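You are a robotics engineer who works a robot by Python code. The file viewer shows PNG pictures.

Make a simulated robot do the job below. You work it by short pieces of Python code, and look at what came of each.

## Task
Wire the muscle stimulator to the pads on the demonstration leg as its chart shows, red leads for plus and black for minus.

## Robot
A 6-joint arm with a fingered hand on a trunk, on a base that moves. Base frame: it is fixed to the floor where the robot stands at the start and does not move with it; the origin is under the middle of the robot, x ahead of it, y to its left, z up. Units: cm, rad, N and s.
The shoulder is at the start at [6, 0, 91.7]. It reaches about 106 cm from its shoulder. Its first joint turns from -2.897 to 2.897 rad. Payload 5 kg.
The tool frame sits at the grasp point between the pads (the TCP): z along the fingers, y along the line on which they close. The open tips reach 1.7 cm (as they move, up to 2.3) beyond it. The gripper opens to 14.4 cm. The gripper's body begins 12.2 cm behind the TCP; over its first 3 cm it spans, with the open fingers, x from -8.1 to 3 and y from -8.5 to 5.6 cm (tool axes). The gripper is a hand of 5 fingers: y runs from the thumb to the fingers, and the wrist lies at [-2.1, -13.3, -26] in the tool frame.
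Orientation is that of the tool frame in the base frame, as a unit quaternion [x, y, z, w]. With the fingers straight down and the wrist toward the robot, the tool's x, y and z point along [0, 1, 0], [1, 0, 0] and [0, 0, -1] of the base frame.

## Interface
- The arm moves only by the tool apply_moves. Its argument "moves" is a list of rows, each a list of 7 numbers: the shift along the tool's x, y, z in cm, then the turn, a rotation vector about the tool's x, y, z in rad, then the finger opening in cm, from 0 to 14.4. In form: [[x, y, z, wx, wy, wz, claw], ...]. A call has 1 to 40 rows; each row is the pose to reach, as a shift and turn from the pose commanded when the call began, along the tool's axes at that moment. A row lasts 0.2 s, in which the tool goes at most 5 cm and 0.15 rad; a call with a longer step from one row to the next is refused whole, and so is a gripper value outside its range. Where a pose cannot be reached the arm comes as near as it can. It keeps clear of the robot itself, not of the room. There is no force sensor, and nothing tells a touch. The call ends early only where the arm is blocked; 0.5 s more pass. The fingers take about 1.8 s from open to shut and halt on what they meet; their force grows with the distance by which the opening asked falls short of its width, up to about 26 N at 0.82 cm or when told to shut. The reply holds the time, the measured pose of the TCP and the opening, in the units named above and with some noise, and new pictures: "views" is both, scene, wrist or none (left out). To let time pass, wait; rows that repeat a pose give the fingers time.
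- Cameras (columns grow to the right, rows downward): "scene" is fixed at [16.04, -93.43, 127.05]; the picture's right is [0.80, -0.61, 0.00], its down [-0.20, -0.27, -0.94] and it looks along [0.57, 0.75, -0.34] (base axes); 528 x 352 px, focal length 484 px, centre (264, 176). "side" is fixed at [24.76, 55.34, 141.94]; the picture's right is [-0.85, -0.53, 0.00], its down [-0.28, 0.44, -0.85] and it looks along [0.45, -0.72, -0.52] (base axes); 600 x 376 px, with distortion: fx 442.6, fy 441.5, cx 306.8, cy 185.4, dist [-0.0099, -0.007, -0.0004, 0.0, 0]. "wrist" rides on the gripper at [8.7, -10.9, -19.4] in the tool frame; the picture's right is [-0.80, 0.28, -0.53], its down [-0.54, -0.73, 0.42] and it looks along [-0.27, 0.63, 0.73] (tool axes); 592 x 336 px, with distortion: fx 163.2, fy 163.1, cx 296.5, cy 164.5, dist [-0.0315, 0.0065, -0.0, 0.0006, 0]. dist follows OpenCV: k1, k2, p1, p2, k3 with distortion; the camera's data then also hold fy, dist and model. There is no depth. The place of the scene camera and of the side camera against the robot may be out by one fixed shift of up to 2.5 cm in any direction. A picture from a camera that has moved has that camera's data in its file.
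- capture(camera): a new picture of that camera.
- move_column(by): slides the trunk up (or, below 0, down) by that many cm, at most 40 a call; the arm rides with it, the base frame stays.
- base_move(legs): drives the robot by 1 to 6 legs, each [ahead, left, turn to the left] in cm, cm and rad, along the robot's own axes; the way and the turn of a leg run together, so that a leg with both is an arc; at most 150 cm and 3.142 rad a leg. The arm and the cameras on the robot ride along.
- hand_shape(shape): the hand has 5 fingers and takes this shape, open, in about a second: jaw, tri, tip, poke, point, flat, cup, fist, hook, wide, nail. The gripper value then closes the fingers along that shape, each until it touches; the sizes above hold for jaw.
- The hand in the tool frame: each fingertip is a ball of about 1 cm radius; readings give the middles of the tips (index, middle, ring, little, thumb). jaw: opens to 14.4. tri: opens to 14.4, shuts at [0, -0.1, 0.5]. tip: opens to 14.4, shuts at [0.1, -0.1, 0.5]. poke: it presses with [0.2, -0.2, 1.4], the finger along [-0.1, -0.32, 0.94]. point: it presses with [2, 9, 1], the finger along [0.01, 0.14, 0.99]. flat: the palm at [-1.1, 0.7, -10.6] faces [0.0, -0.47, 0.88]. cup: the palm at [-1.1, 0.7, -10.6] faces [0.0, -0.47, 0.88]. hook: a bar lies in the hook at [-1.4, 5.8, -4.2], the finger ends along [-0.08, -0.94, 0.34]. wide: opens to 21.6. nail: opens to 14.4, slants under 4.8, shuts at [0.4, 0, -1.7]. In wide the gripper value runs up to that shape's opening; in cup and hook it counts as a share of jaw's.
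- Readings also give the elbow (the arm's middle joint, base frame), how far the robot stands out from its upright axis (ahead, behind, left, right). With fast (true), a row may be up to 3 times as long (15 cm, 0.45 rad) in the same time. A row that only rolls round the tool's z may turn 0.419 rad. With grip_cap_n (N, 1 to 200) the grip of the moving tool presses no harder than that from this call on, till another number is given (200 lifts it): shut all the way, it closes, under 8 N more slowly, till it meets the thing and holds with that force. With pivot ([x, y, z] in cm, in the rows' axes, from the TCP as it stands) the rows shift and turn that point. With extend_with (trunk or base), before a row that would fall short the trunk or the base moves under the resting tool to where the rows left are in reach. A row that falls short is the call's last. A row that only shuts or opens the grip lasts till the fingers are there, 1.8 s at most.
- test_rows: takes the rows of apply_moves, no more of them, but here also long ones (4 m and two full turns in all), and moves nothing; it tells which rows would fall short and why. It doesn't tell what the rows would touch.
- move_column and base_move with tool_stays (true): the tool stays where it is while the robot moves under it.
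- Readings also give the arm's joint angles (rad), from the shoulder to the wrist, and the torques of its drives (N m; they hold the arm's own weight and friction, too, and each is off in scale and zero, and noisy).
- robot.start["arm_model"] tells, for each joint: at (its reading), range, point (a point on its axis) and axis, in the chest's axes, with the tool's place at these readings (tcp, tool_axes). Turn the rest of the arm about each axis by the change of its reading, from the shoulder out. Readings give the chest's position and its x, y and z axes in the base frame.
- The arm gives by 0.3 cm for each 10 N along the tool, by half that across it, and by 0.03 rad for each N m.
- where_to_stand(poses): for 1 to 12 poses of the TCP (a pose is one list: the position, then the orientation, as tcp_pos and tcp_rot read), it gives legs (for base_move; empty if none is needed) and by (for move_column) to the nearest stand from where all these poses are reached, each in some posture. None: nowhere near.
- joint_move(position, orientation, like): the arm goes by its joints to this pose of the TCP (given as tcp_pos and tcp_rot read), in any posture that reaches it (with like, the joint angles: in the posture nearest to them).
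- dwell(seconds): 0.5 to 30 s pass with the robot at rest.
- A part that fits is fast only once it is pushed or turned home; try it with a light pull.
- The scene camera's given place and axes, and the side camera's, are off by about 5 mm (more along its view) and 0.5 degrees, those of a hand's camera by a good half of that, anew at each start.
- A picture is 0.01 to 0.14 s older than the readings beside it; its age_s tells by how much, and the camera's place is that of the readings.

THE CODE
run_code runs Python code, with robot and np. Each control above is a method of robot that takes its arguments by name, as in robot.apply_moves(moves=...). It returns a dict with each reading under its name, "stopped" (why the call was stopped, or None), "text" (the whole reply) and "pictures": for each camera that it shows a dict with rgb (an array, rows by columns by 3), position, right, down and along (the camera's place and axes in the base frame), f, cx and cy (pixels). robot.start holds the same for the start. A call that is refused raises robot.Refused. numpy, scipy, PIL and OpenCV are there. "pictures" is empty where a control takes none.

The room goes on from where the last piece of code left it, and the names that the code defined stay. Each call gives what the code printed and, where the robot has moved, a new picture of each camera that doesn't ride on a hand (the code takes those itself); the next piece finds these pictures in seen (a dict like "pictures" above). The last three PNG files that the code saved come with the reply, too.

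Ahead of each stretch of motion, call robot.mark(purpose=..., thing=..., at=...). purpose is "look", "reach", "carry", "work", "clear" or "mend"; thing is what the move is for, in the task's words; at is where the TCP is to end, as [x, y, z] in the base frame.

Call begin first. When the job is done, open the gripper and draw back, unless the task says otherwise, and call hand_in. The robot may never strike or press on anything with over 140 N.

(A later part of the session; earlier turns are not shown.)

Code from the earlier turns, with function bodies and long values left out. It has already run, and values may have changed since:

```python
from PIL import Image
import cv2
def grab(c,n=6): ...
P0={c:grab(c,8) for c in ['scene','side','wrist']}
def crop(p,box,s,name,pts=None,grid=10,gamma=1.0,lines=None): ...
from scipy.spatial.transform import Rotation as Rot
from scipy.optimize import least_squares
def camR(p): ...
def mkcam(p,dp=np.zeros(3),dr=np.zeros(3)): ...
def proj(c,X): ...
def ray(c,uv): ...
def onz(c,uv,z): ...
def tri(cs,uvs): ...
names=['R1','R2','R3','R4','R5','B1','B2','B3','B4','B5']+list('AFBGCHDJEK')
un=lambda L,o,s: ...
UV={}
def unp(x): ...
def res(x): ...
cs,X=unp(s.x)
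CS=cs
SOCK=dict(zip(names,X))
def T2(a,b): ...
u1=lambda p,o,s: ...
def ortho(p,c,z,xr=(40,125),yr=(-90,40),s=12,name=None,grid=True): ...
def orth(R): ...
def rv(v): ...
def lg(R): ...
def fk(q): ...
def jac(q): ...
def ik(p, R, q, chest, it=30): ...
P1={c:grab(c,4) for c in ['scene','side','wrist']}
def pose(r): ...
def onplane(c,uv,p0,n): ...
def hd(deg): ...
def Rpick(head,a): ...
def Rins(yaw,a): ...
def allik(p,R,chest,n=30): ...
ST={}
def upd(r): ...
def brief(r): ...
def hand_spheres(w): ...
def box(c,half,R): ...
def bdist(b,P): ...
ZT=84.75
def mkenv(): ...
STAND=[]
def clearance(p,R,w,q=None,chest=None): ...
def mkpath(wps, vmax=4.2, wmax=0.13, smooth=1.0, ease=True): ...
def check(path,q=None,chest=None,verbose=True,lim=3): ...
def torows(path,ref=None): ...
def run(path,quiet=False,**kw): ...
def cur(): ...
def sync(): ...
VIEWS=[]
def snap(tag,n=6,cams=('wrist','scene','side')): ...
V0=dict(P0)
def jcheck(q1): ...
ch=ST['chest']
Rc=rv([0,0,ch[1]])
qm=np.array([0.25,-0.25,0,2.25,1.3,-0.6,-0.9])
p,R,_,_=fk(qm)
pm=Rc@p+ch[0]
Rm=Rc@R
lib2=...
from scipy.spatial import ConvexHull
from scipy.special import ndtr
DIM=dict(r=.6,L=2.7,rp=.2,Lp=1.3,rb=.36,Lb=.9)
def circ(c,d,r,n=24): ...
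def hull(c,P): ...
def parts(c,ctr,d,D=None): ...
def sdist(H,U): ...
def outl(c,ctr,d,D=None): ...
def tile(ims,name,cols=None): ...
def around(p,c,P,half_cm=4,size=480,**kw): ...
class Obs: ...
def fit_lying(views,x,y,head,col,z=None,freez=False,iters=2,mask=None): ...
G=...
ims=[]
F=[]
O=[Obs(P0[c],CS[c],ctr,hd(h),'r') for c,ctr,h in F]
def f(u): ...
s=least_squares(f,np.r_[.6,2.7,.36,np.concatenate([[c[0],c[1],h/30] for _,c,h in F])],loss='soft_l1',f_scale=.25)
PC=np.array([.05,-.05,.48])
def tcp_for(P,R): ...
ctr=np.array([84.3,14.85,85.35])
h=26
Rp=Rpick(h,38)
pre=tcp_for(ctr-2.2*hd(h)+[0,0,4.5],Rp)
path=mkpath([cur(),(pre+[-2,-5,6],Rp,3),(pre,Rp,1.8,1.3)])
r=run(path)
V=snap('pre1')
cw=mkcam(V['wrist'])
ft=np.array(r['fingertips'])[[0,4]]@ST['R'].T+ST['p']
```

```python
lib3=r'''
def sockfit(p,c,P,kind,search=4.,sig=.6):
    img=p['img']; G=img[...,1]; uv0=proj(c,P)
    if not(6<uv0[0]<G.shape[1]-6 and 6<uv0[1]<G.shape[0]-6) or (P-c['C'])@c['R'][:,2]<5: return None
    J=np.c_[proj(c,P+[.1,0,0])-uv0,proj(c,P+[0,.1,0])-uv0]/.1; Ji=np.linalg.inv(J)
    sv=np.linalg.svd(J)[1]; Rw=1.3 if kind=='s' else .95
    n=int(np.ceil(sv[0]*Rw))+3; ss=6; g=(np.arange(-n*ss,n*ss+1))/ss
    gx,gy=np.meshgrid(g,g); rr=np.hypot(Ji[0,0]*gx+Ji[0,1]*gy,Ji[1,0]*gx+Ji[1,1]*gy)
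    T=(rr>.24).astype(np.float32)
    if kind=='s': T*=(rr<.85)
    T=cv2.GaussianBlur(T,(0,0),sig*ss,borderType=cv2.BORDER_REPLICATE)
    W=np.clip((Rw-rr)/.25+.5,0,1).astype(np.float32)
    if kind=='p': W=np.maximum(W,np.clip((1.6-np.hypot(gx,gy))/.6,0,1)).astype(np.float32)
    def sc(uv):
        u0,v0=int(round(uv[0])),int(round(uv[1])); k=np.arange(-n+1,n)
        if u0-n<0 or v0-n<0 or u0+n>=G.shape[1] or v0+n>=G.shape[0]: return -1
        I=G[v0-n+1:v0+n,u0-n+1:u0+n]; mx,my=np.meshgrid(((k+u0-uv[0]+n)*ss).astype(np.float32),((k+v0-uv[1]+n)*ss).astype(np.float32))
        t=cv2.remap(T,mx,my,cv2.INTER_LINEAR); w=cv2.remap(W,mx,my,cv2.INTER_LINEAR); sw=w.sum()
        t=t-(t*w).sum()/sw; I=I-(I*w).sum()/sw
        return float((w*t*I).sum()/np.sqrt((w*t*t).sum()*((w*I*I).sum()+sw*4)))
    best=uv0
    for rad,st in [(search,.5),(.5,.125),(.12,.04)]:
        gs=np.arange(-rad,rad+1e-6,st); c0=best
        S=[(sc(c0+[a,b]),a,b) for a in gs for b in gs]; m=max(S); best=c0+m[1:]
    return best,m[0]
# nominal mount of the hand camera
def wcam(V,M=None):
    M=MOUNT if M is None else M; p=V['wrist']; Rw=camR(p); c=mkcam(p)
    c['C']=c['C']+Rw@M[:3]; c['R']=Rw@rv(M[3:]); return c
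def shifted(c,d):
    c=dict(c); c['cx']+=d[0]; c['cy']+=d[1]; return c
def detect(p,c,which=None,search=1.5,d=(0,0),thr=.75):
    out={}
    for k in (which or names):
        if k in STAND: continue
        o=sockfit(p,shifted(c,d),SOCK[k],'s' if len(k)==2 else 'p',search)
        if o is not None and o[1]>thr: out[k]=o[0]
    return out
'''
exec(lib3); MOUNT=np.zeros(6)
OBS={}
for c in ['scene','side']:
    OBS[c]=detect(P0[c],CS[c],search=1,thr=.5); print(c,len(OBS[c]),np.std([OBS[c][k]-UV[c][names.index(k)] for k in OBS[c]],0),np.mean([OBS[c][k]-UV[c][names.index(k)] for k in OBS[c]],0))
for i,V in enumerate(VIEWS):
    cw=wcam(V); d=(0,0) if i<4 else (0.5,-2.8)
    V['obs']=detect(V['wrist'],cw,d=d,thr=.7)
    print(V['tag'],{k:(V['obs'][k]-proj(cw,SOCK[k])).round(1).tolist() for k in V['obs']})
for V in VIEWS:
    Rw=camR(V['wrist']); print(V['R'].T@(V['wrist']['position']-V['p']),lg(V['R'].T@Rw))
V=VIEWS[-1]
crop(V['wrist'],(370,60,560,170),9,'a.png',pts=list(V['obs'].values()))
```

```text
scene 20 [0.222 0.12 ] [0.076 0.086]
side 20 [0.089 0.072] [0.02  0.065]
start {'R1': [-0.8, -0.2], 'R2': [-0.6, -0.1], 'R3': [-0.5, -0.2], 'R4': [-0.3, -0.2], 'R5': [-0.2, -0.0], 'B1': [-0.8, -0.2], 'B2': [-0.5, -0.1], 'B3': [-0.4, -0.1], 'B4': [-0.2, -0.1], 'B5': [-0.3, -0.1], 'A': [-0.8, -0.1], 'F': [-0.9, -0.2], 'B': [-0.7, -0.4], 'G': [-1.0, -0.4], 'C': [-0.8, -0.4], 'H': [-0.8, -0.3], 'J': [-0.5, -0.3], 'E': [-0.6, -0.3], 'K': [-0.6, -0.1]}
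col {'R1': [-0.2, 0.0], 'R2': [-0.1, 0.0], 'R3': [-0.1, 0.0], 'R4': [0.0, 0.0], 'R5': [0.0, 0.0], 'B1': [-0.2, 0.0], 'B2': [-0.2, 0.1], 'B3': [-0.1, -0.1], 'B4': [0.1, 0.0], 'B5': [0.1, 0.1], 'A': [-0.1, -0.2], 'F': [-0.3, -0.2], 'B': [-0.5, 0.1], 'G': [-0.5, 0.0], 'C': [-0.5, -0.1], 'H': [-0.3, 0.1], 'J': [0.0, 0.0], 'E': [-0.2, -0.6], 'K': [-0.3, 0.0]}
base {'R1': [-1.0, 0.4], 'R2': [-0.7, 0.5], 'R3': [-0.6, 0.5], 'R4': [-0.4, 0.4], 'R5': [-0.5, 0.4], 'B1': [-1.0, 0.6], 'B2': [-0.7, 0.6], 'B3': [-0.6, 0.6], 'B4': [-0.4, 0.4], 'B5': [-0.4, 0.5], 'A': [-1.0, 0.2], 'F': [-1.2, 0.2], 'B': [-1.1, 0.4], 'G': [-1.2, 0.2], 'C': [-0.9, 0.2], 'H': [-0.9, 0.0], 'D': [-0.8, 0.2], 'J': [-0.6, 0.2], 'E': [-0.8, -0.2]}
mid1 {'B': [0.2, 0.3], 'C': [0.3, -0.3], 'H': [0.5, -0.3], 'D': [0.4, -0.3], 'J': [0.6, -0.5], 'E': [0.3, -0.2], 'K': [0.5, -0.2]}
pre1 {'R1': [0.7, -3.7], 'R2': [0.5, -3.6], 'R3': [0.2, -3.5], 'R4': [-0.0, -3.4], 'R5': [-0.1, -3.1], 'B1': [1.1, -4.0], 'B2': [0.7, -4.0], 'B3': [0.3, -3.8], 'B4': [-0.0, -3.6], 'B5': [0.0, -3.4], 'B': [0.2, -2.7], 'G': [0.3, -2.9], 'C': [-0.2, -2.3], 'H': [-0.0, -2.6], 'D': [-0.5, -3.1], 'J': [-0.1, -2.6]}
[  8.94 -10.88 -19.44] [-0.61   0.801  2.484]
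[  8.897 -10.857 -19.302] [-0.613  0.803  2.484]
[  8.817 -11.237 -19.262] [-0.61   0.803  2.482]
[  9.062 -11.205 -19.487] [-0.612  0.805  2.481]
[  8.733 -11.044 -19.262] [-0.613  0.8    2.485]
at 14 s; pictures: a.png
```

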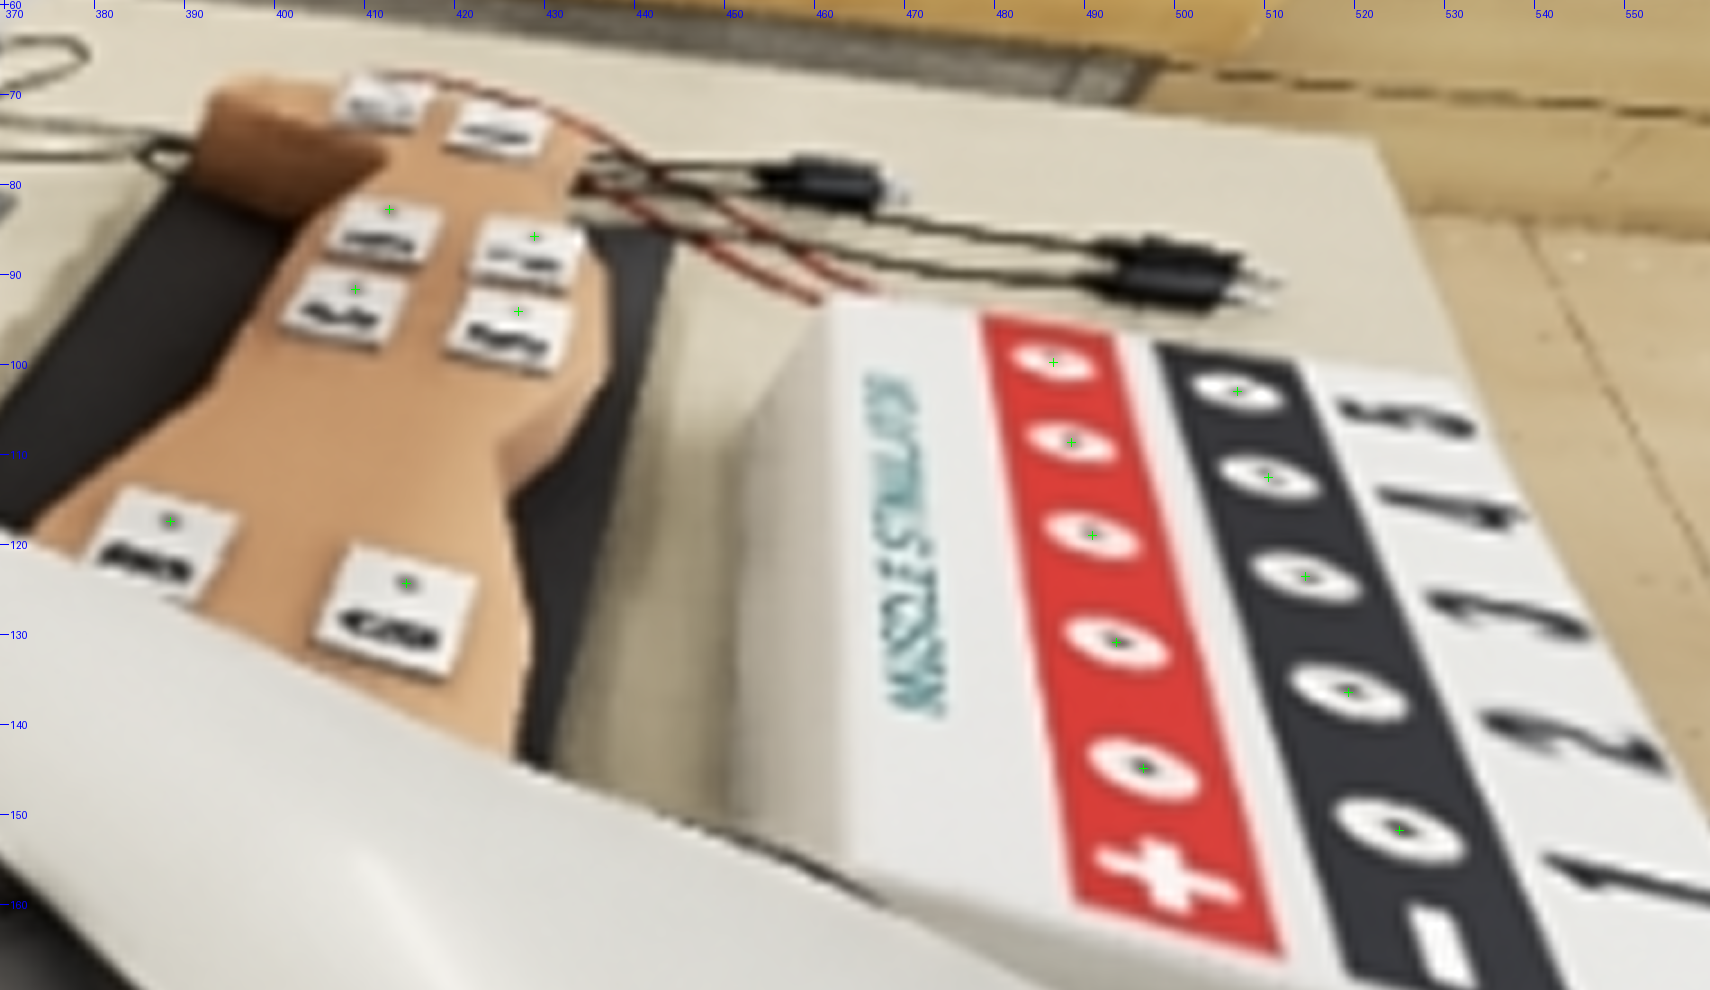

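```python
lib4=r'''
MP0=np.array([8.8,-11.0,-19.37]); MR0=rv([-.6116,.8026,2.4832])
MOUNT=np.zeros(6)
def wcam(V,M=None,e=None):
    M=MOUNT if M is None else M; c=mkcam(V['wrist']); e=V.get('e',np.zeros(6)) if e is None else e
    R=rv(e[3:])@V['R']; p=V['p']+e[:3]
    c['C']=p+R@(MP0+M[:3]); c['R']=R@MR0@rv(M[3:]); return c
TIES={}
def bundle(verbose=True):
    global MOUNT,CS,SOCK,ZT,X
    Vs=[V for V in VIEWS if len(V.get('obs',{}))>=2]; tn=list(TIES); nv=len(Vs)
    def un_(x):
        cs={c:mkcam(P0[c],x[3+6*i:6+6*i]+x[:3],x[6+6*i:9+6*i]) for i,c in enumerate(['scene','side'])}
        Xs=np.c_[x[24:64].reshape(20,2),[x[21]]*10+[x[22]]*10]; D=dict(zip(names,Xs))
        o=64
        for k in tn: D[k]=np.r_[x[o:o+2],x[23]]; o+=2
        return cs,D,x[15:21],x[o:].reshape(nv,6)
    def f(x,split=False):
        cs,D,M,E=un_(x); r=[x[:3]/1.5,M[:3]/.3,M[3:]/.005]; rr={}
        for i,c in enumerate(['scene','side']):
            r+=[x[3+6*i:6+6*i]/.45,x[6+6*i:9+6*i]/.007]; ks=list(OBS[c])
            d=proj(cs[c],np.array([D[k] for k in ks]))-np.array([OBS[c][k] for k in ks]); rr[c]=d
            r.append((d/np.array([.4 if k in TIES else .15 for k in ks])[:,None]).ravel())
        for j,V in enumerate(Vs):
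            ks=list(V['obs']); d=proj(wcam(V,M,E[j]),np.array([D[k] for k in ks]))-np.array([V['obs'][k] for k in ks]); rr[V['tag']+str(j)]=d
            r+=[(d/np.array([.4 if k in TIES else .17 for k in ks])[:,None]).ravel(),E[j,:3]/.06,E[j,3:]/.0015]
        return rr if split else np.concatenate(r)
    x0=np.r_[np.zeros(15),MOUNT,SOCK['R1'][2],SOCK['A'][2],ZT+.6,np.array([SOCK[k][:2] for k in names]).ravel(),np.array([TIES[k][:2] for k in tn]).ravel(),np.zeros(6*nv)]
    x0[:15]=ST.get('bx',np.zeros(15))
    s=least_squares(f,x0,loss='soft_l1',f_scale=2.,x_scale='jac'); cs,D,M,E=un_(s.x)
    cov=np.linalg.inv(s.jac.T@s.jac); sd=np.sqrt(np.diag(cov))
    MOUNT=M.copy(); CS=cs; SOCK={k:D[k] for k in names}; X=np.array([D[k] for k in names]); ST['bx']=s.x[:15]
    if tn: ZT=s.x[23]-.6
    for k in tn: TIES[k]=D[k]
    for V,e in zip(Vs,E): V['e']=e.copy()
    if verbose:
        print('cost',s.cost,'mount',M,'sd',sd[15:21]); print('z',s.x[21:24],'sd',sd[21:26],'fixed',s.x[:15]); print('A',SOCK['A'],'R1',SOCK['R1'],'K',SOCK['K'])
        print({k:round(float(np.sqrt((d**2).mean())),2) for k,d in f(s.x,True).items()}); print('E rms',np.sqrt((E**2).mean(0)))
'''
exec(lib4)
del VIEWS[-1]['obs']['D']
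LY={'RA1':(100,21,2,'r'),'RA2':(99.9,18.4,22,'r'),'RB1':(54,17.6,185,'r'),'RB2':(54.3,15.2,178,'r'),'RC1':(84.3,14.85,26,'r'),'RC2':(85.2,12.5,31,'r'),
    'RD1':(59.5,-6.2,-122,'r'),'RD2':(57.3,-4.8,-122,'r'),'RE1':(60.3,-43.3,152,'r'),'RE2':(60.9,-46,157,'r')}
def tie(k,p,c):
    x_,y_,h,col=LY[k]; ctr,h,e=fit_lying([(p,c)],x_,y_,h,col,iters=3); return proj(c,ctr),ctr,h,e
for k in LY: TIES[k]=np.array([LY[k][0],LY[k][1],85.35])
for c,ks in [('side',['RA1','RA2','RB1','RB2','RC1','RC2','RD1','RD2']),('scene',['RA1','RB2','RC1','RC2','RE1','RE2'])]:
    for k in ks:
        uv,ctr,h,e=tie(k,P0[c],CS[c]); OBS[c][k]=uv; print(c,k,ctr,round(h),round(e,2))
for i,ks in [(0,list(LY)),(2,list(LY)),(4,['RA1','RA2'])]:
    V=VIEWS[i]; cw=shifted(mkcam(V['wrist']),[(-.7,-.2),0,(-1,.4),0,(0,-2.5)][i])
    for k in ks:
        uv,ctr,h,e=tie(k,V['wrist'],cw); V['obs'][k]=uv; print(V['tag'],k,ctr,round(h),round(e,2))
bundle(); print(TIES)
```

```text
side RA1 [99.359 21.195 85.35 ] 3 0.18
side RA2 [99.342 18.52  85.35 ] 17 0.18
side RB1 [53.941 17.653 85.35 ] 186 0.17
side RB2 [54.252 15.212 85.35 ] 178 0.2
side RC1 [84.14  14.844 85.35 ] 26 0.18
side RC2 [85.137 12.478 85.35 ] 31 0.2
side RD1 [59.431 -6.011 85.35 ] -128 0.29
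side RD2 [57.335 -4.717 85.35 ] -128 0.29
scene RA1 [99.426 19.187 85.35 ] -70 0.32
scene RB2 [54.453 15.23  85.35 ] 165 0.44
scene RC1 [84.152 14.251 85.35 ] 20 0.3
scene RC2 [85.408 12.174 85.35 ] 27 0.36
scene RE1 [ 60.294 -43.296  85.35 ] 152 0.25
scene RE2 [ 60.9   -46.041  85.35 ] 156 0.3
start RA1 [98.999 20.947 85.35 ] 5 0.14
start RA2 [99.224 18.403 85.35 ] 21 0.16
start RB1 [53.825 17.542 85.35 ] 184 0.21
start RB2 [54.126 15.123 85.35 ] 174 0.18
start RC1 [84.027 14.831 85.35 ] 27 0.17
start RC2 [85.001 12.318 85.35 ] 32 0.15
start RD1 [59.341 -6.202 85.35 ] -128 0.1
start RD2 [57.177 -4.801 85.35 ] -125 0.11
start RE1 [ 60.422 -43.381  85.35 ] 158 0.1
start RE2 [ 61.003 -46.177  85.35 ] 158 0.13
base RA1 [99.296 21.192 85.35 ] 7 0.12
base RA2 [99.592 18.627 85.35 ] 21 0.12
base RB1 [53.712 17.611 85.35 ] 186 0.2
base RB2 [54.047 15.205 85.35 ] 174 0.16
base RC1 [84.319 15.011 85.35 ] 26 0.18
base RC2 [85.163 12.483 85.35 ] 30 0.14
base RD1 [59.368 -6.226 85.35 ] -128 0.11
base RD2 [57.187 -4.822 85.35 ] -126 0.11
base RE1 [ 60.488 -43.426  85.35 ] 156 0.1
base RE2 [ 61.134 -46.269  85.35 ] 158 0.11
pre1 RA1 [99.375 21.236 85.35 ] 3 0.14
pre1 RA2 [99.387 18.564 85.35 ] 19 0.16
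cost 52.82521268111953 mount [-0.252  0.155 -0.099  0.     0.002  0.006] sd [0.12  0.129 0.127 0.001 0.001 0.001]
z [89.84  90.788 85.873] sd [0.173 0.173 0.185 0.11  0.086] fixed [ 0.053  1.488 -0.58   0.251  0.275 -0.325 -0.     0.003  0.005 -0.245 -0.145  0.266  0.002  0.002 -0.002]
A [78.781 -6.065 90.788] R1 [ 61.649 -17.094  89.84 ] K [ 79.944 -43.034  90.788]
{'scene': 0.34, 'side': 0.1, 'start0': 0.1, 'col1': 0.11, 'base2': 0.09, 'mid13': 0.07, 'pre14': 0.06}
E rms [0.043 0.022 0.03  0.001 0.001 0.   ]
{'RA1': array([99.523, 20.45 , 85.873]), 'RA2': array([99.473, 17.819, 85.873]), 'RB1': array([54.149, 17.062, 85.873]), 'RB2': array([54.43 , 14.662, 85.873]), 'RC1': array([84.227, 14.263, 85.873]), 'RC2': array([85.24 , 11.859, 85.873]), 'RD1': array([59.547, -6.569, 85.873]), 'RD2': array([57.417, -5.198, 85.873]), 'RE1': array([ 60.398, -43.492,  85.873]), 'RE2': array([ 60.991, -46.248,  85.873])}
at 14 s; pictures: none, as the robot has not moved
```

```python
for k in ['RA1','RB2']: OBS['scene'].pop(k)
bundle(False); print(ZT,TIES['RC1'],TIES['RC2'],SOCK['A'])
def mkenv2():
    E=mkenv(); d=np.array([0,-.4,ZT-84.75])
    return {k:(b[0]+d,b[1],b[2]) for k,b in E.items()}
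ENV=mkenv2()
ctr=TIES['RC1'].copy()
pre=tcp_for(ctr-2.2*hd(h)+[0,0,2.6],Rp)
path=mkpath([cur(),(pre,Rp,3.0)]); print(len(path))
r=run(path); print(r['fingertips'])
V=snap('pre1b'); cw=wcam(V)
ft=np.array(r['fingertips'])[[0,4]]@ST['R'].T+ST['p']
tile([around(V[c],cc,ctr+[0,0,2],5,600,pts=proj(cc,ft),lines=outl(cc,ctr,hd(h)),gamma=.7) for c,cc in [('scene',CS['scene']),('side',CS['side']),('wrist',cw)]],'b.png')
```

```text
85.24437536918099 [84.239 14.233 85.844] [85.253 11.829 85.844] [78.793 -6.096 90.755]
3
t 15.2 stopped None tcp [81.92, 13.48, 88.8] open 2.9 q [-0.353, 0.337, 0.0, 2.103, 1.719, -0.674, 0.11] tau [-0.42, -26.51, 0.76, -11.55, -1.36, -1.85, -0.17] chest [12.11, 2.25, 104.77] tips [-0.04, 2.47, 0.53] [-0.06, -2.65, 0.38]
   err [0.046 0.138 0.008] [ 0.002  0.001 -0.001]
[[-0.04, 2.47, 0.53], [-1.25, -0.53, -6.69], [-3.5, -0.99, -7.91], [-5.22, -1.26, -8.78], [-0.06, -2.65, 0.38]]
at 15 s; pictures: scene, side, b.png
```

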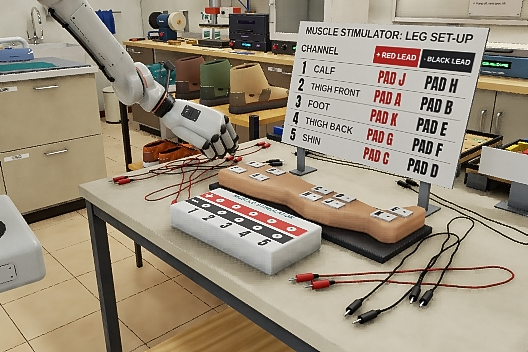

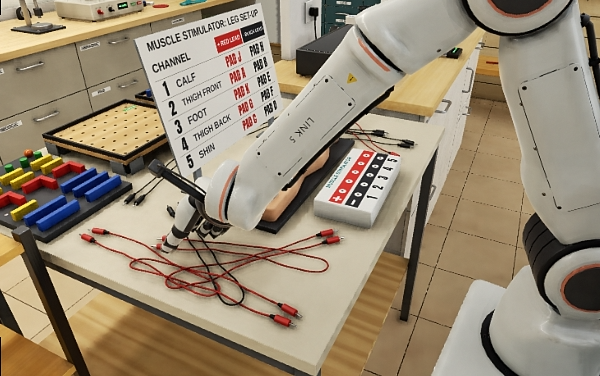

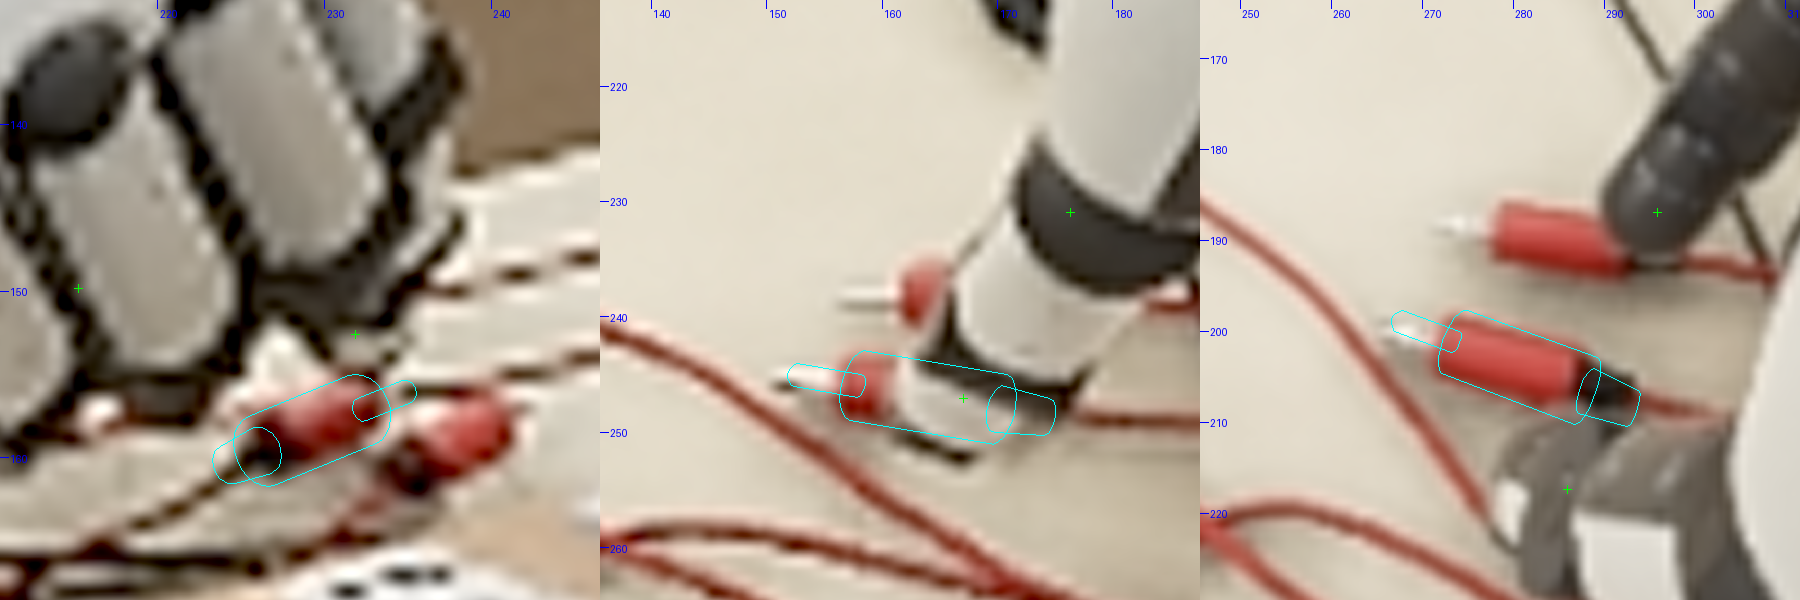

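```python
PC=np.array([-.03,-.09,.45])
c1=TIES['RC1'].copy(); h1=26; d1=hd(h1); l1=hd(h1+90)
def lift_to(P,z): P=np.array(P,float).copy(); P[2]=z; return P
bias=ST['p']-ST['cp']; bias[2]=0
land=tcp_for(lift_to(c1-2.3*d1+.45*l1,ZT+1.2),Rp)-bias
path=mkpath([cur(),(land+[0,0,1],Rp,1.9,1.5),(land,Rp,1.7,4)]); print(len(path))
r=run(path)
def look(tag,ctr,d=None,half=5,name='b.png',size=600,gamma=.75,n=4):
    V=snap(tag,n); cw=wcam(V)
    ft=np.array(ST['r']['fingertips'])[[0,4]]@ST['R'].T+ST['p']
    tile([around(V[c],cc,ctr,half,size,pts=proj(cc,ft),lines=None if d is None else outl(cc,ctr,d),gamma=gamma) for c,cc in [('scene',CS['scene']),('side',CS['side']),('wrist',cw)]],name)
    return V
V=look('land1',c1,d1)
```

```text
5
t 16.7 stopped None tcp [81.82, 13.35, 86.93] open 1.7 q [-0.353, 0.374, 0.0, 2.114, 1.653, -0.677, 0.195] tau [-0.94, -26.91, 0.89, -10.99, -1.17, -2.08, -0.34] chest [12.11, 2.26, 104.78] tips [0.09, 1.51, 0.48] [-0.01, -1.66, 0.31]
   err [0.08  0.05  0.113] [ 0.002  0.001 -0.001]
at 17 s; pictures: scene, side, b.png
```

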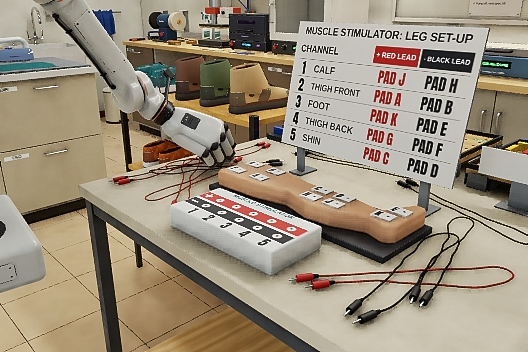

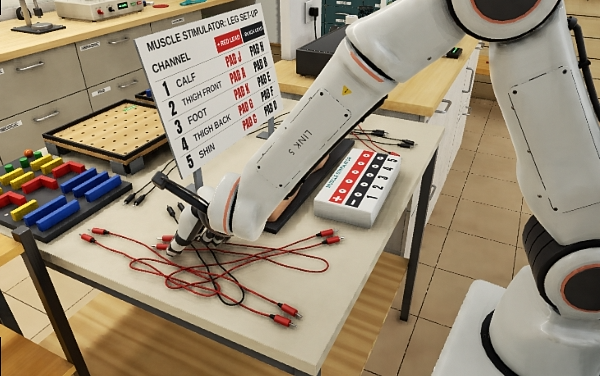

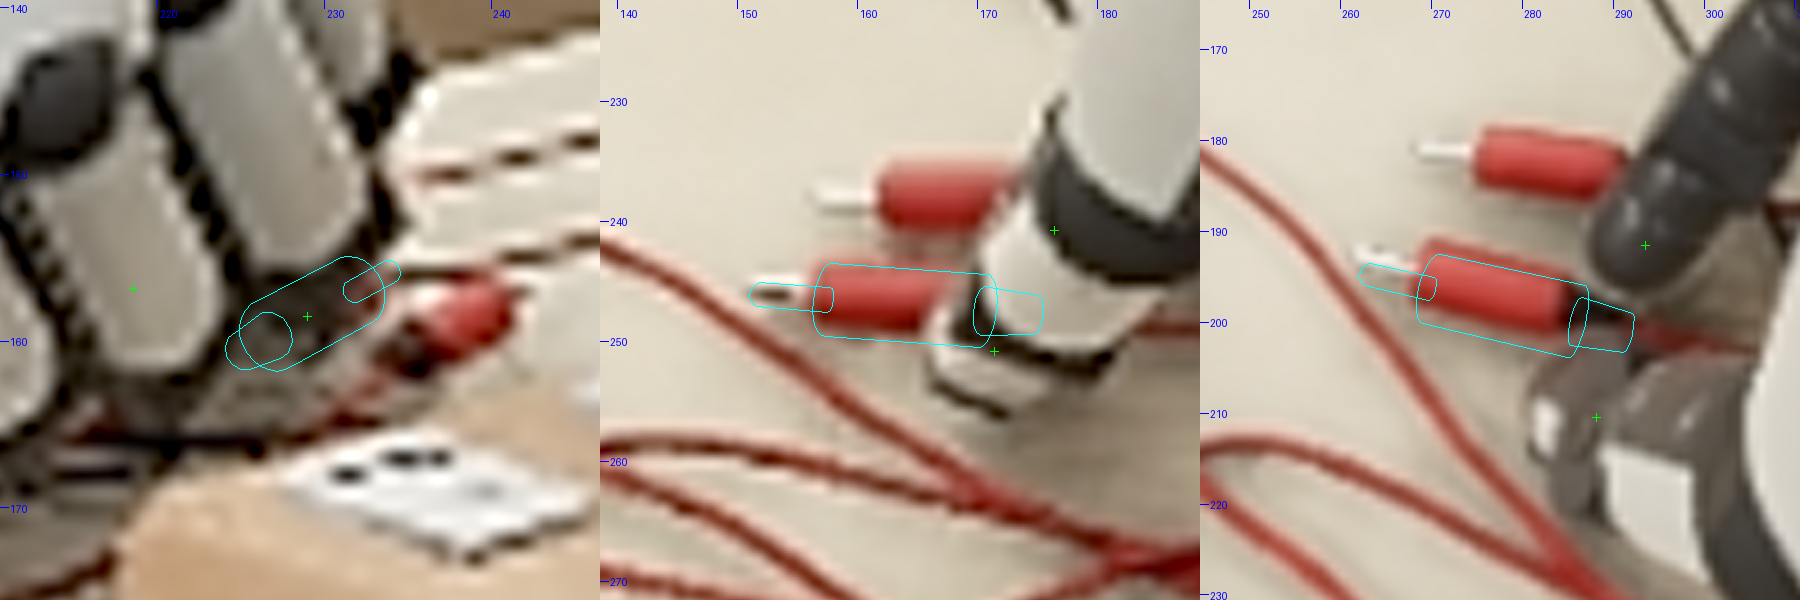

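```python
c1=c1-.1*l1
gr=tcp_for(lift_to(c1-.45*d1,ZT+1.0),Rp)-bias
path=[(land-.3*l1-[0,0,.1],Rp,2.25)]+mkpath([(land-.3*l1-[0,0,.1],Rp,2.25),(gr,Rp,2.25,7)]); print(len(path))
r=run(path)
V=look('slide1',c1,d1)
```

```text
7
t 18.6 stopped None tcp [83.53, 13.68, 86.74] open 2.26 q [-0.342, 0.412, 0.0, 2.053, 1.672, -0.663, 0.152] tau [-1.29, -24.91, 0.84, -10.26, -1.11, -1.89, -0.32] chest [12.08, 2.25, 104.78] tips [0.04, 2.13, 0.6] [0.01, -2.29, 0.36]
   err [-0.114  0.064  0.123] [ 0.006  0.004 -0.001]
at 19 s; pictures: scene, side, b.png
```

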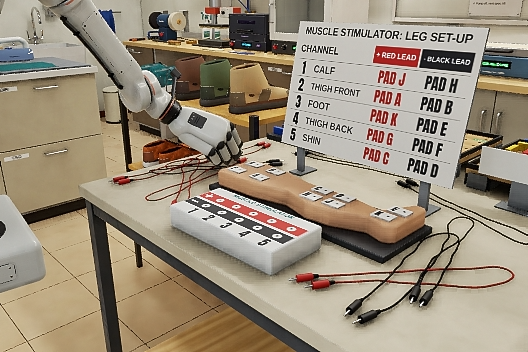

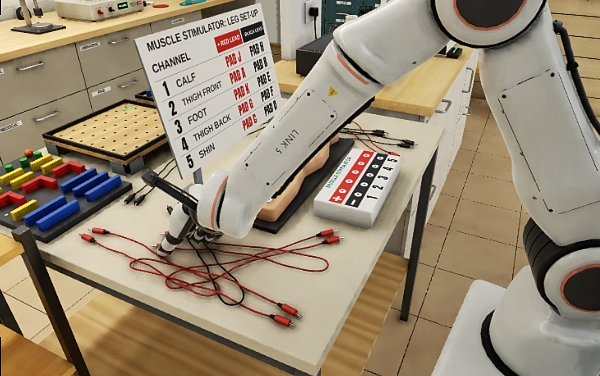

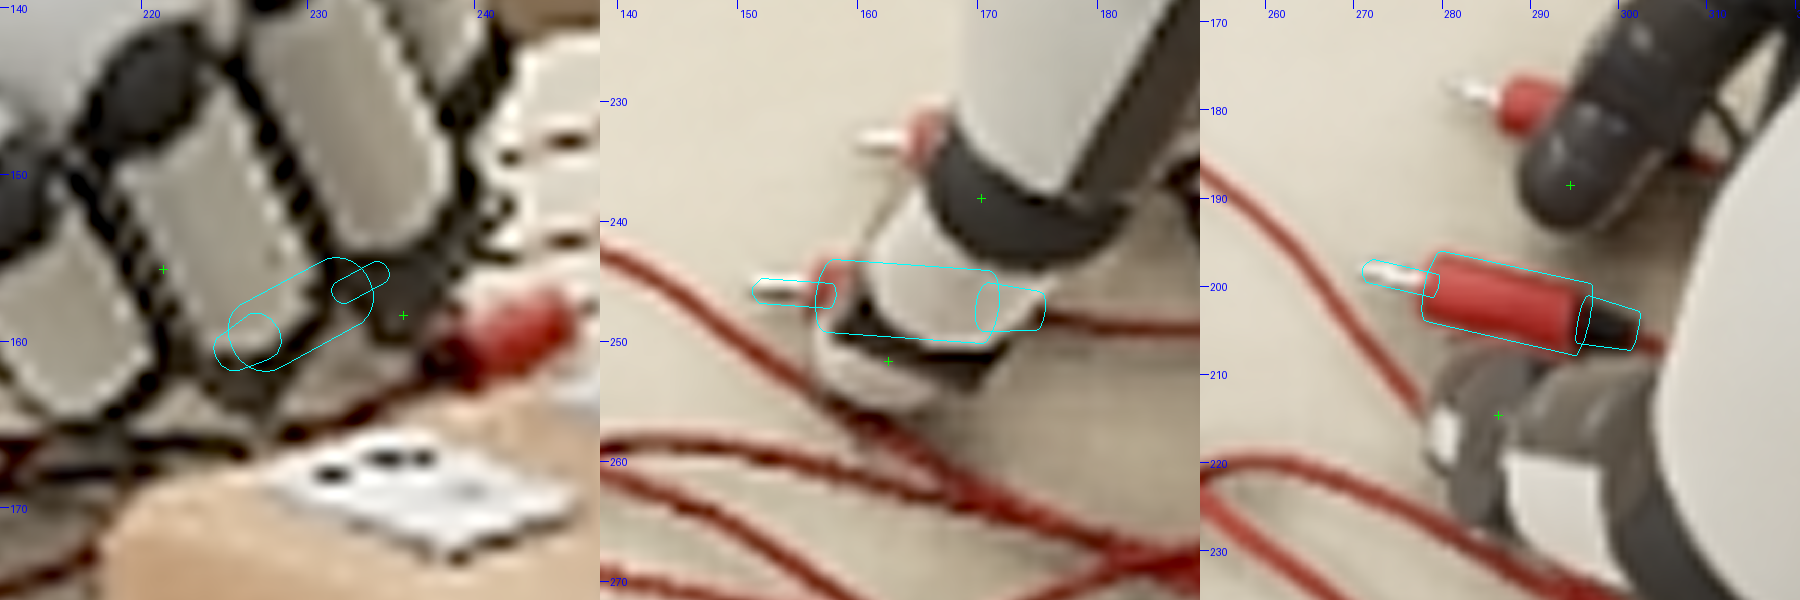

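```python
r=run([(ST['cp'],ST['cR'],0.)],grip_cap_n=20)
V=look('close1',c1,d1)
```

```text
t 20.2 stopped None tcp [83.74, 13.52, 86.83] open 0.22 q [-0.344, 0.414, 0.0, 2.051, 1.67, -0.668, 0.157] tau [-0.94, -25.17, 0.63, -9.82, -0.95, -1.76, -0.4] chest [12.1, 2.26, 104.78] tips [0.22, 0.77, 0.46] [0.08, -1.19, 0.39]
   err [ 0.096 -0.096  0.213] [ 0.003 -0.003 -0.001]
at 21 s; pictures: scene, side, b.png
```

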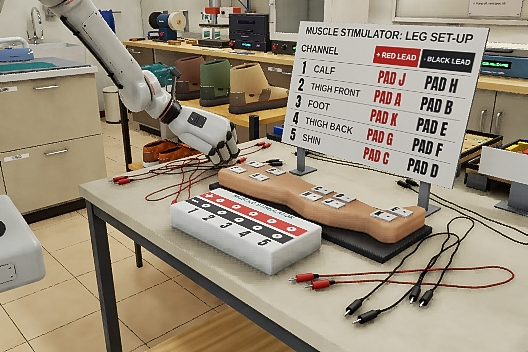

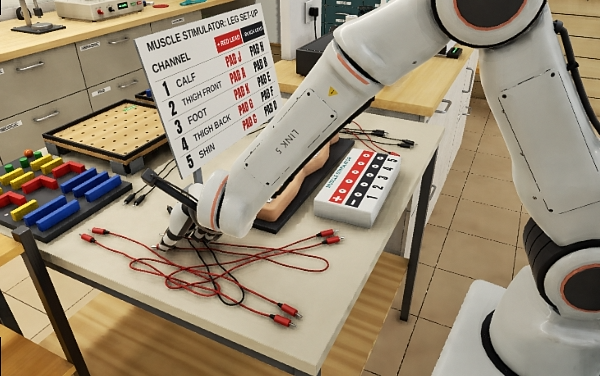

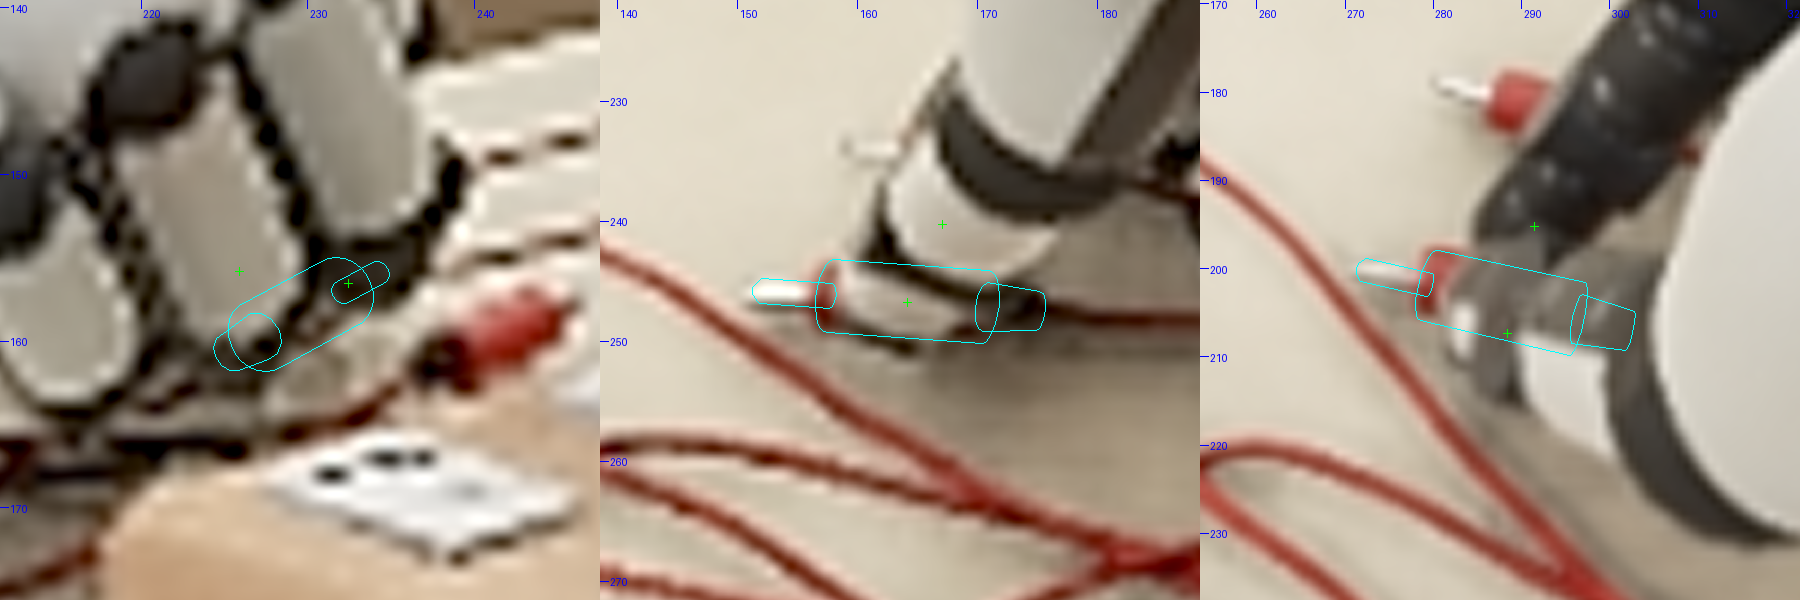

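```python
def tipcircles(V,c,r=.9):
    ft=np.array(V['r']['fingertips'])[[0,4]]@V['R'].T+V['p']; L=[]
    for P in ft:
        v=P-c['C']; v/=np.linalg.norm(v); q=proj(c,circ(P,v,r)); L.append(np.r_[q,q[:1]])
    return L
def modelcircles(V,c,idx):
    S,rad=hand_spheres(V['r']['opening']); L=[]
    for i in idx:
        P=V['R']@S[i]+V['p']; v=P-c['C']; v/=np.linalg.norm(v); q=proj(c,circ(P,v,rad[i])); L.append(np.r_[q,q[:1]])
    return L
VT={V['tag']:V for V in VIEWS}
ims=[]
for t in ['pre1','pre1b','slide1','close1']:
    V=VT[t]; ims.append(crop(V['scene'],(195,125,255,175),13,None,gamma=.55,lines=tipcircles(V,CS['scene'])+modelcircles(V,CS['scene'],[13,15,18])))
tile(ims,'a.png',2)
V=VT['mid1']
V1=dict(P1); V1['p'],V1['R']=V0['p'],V0['R']; V1['r']={'fingertips':[[-0.01,7.62,0.61],[-1.32,-0.49,-6.01],[-3.64,-0.94,-7.65],[-5.22,-1.34,-8.01],[0.03,-8.27,0.3]],'opening':14}
tile([crop(V['scene'],(225,50,275,100),11,None,gamma=.55,lines=tipcircles(V,CS['scene'])),crop(V['scene'],(275,0,335,50),10,None,gamma=.55,lines=tipcircles(V,CS['scene'])),crop(V['side'],(305,60,345,105),12,None,gamma=.55,lines=tipcircles(V,CS['side'])),
      crop(P1['scene'],(120,45,170,95),11,None,gamma=.55,lines=tipcircles(V1,CS['scene'])),crop(P1['side'],(478,30,518,70),14,None,gamma=.55,lines=tipcircles(V1,CS['side'])),crop(P1['side'],(560,40,600,80),14,None,gamma=.55,lines=tipcircles(V1,CS['side']))],'b.png',3)
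```

```text
at 21 s; pictures: a.png, b.png
```

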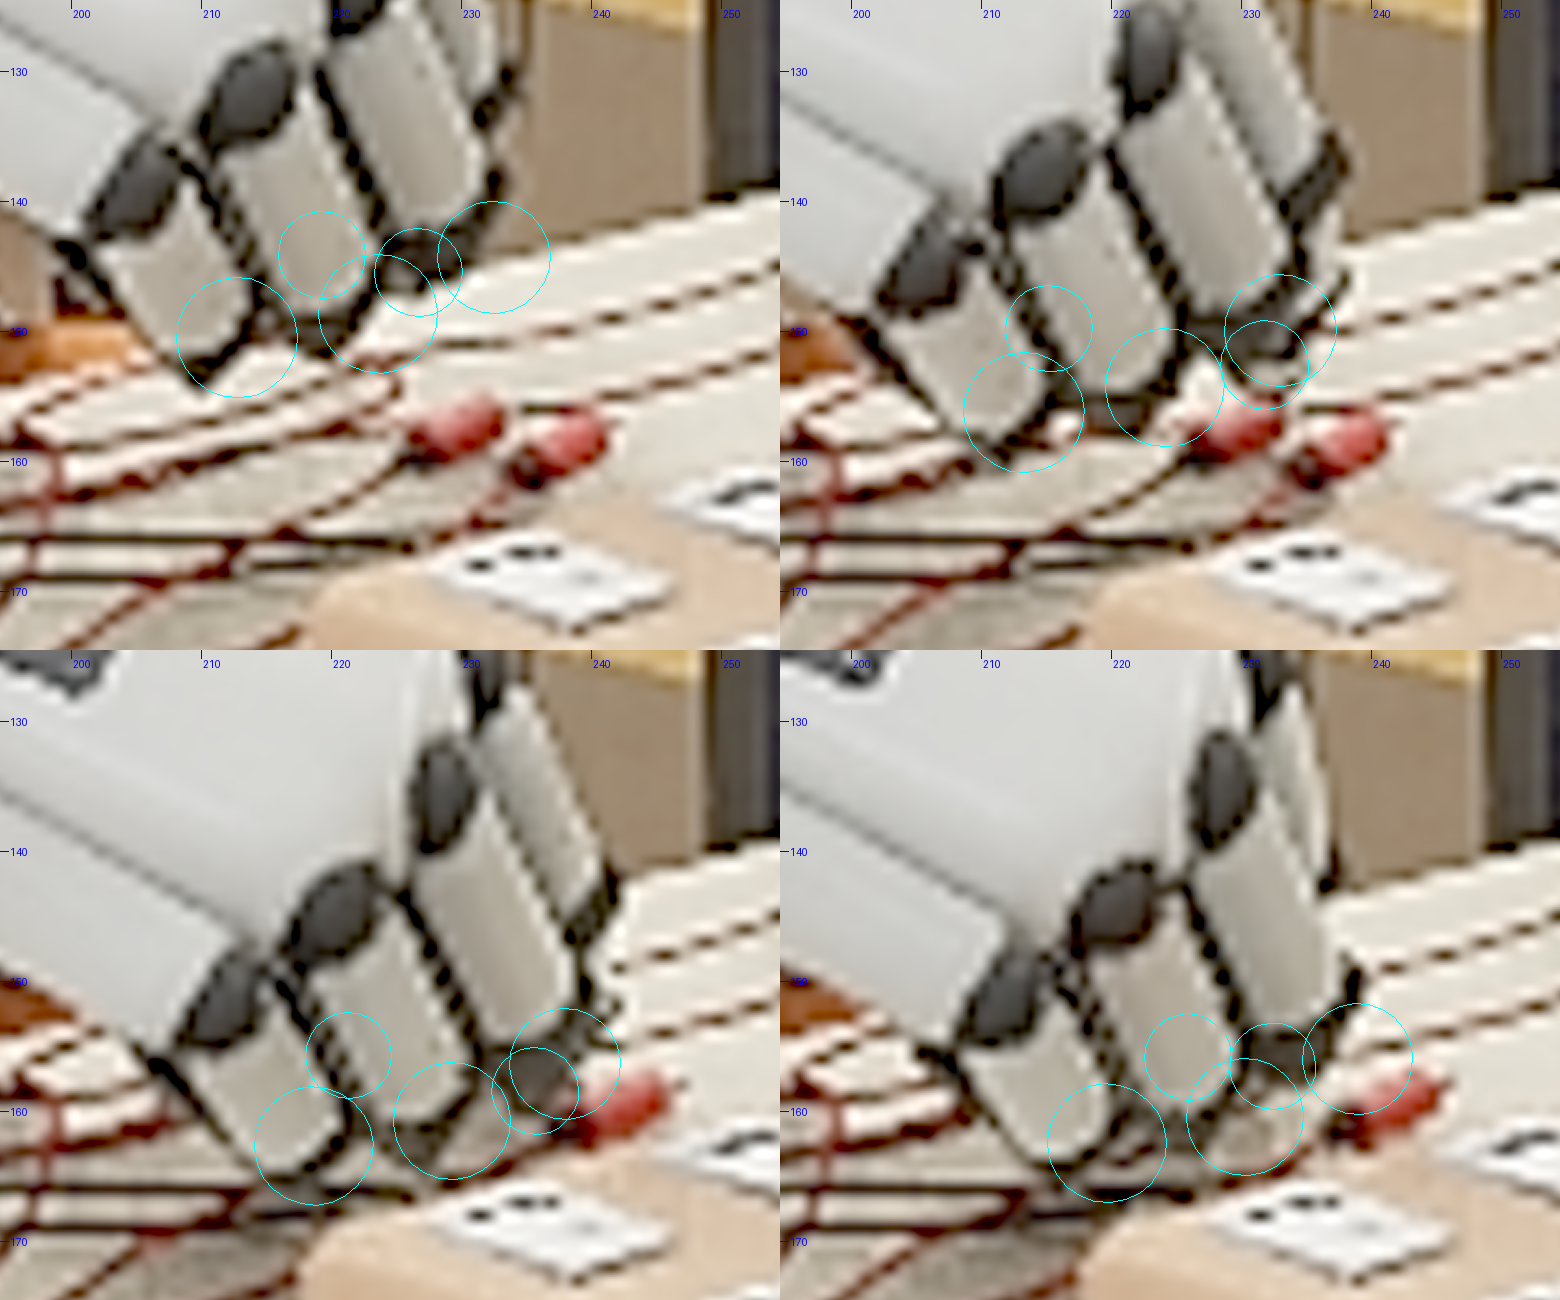

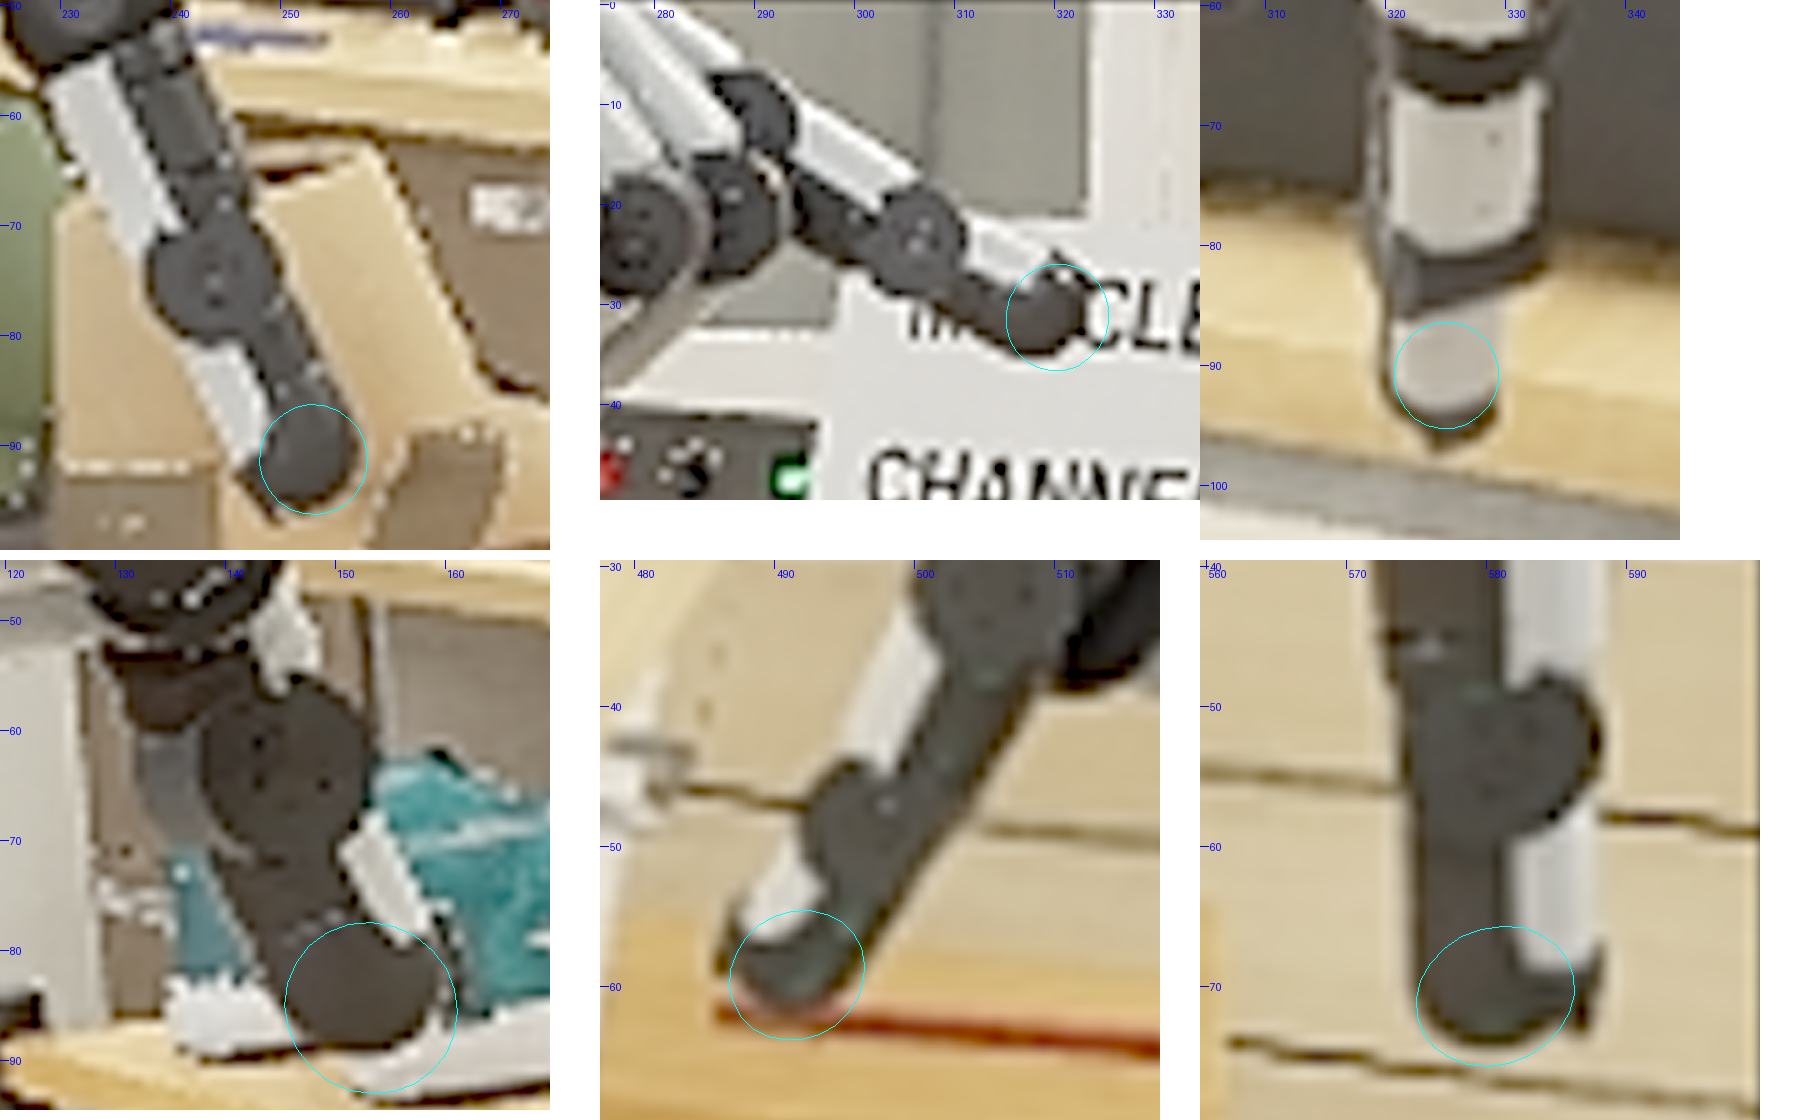

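```python
robot.mark(purpose='mend',thing='plug of a red lead',at=(gr-[0,0,.5]).tolist())
r=run([(gr,Rp,2.3),(gr-[0,0,.2],Rp,2.3),(gr-[0,0,.4],Rp,2.3)])
V=look('low1',c1,d1)
```

```text
t 22.9 stopped None tcp [83.58, 13.64, 86.39] open 2.31 q [-0.346, 0.419, 0.0, 2.054, 1.658, -0.668, 0.175] tau [-0.44, -25.34, 0.56, -9.27, -0.98, -1.88, -0.46] chest [12.09, 2.26, 104.77] tips [0.19, 1.03, 0.2] [0.37, -1.28, 0.1]
   err [-0.064  0.024  0.173] [ 0.005 -0.001 -0.002]
at 23 s; pictures: scene, side, b.png
```

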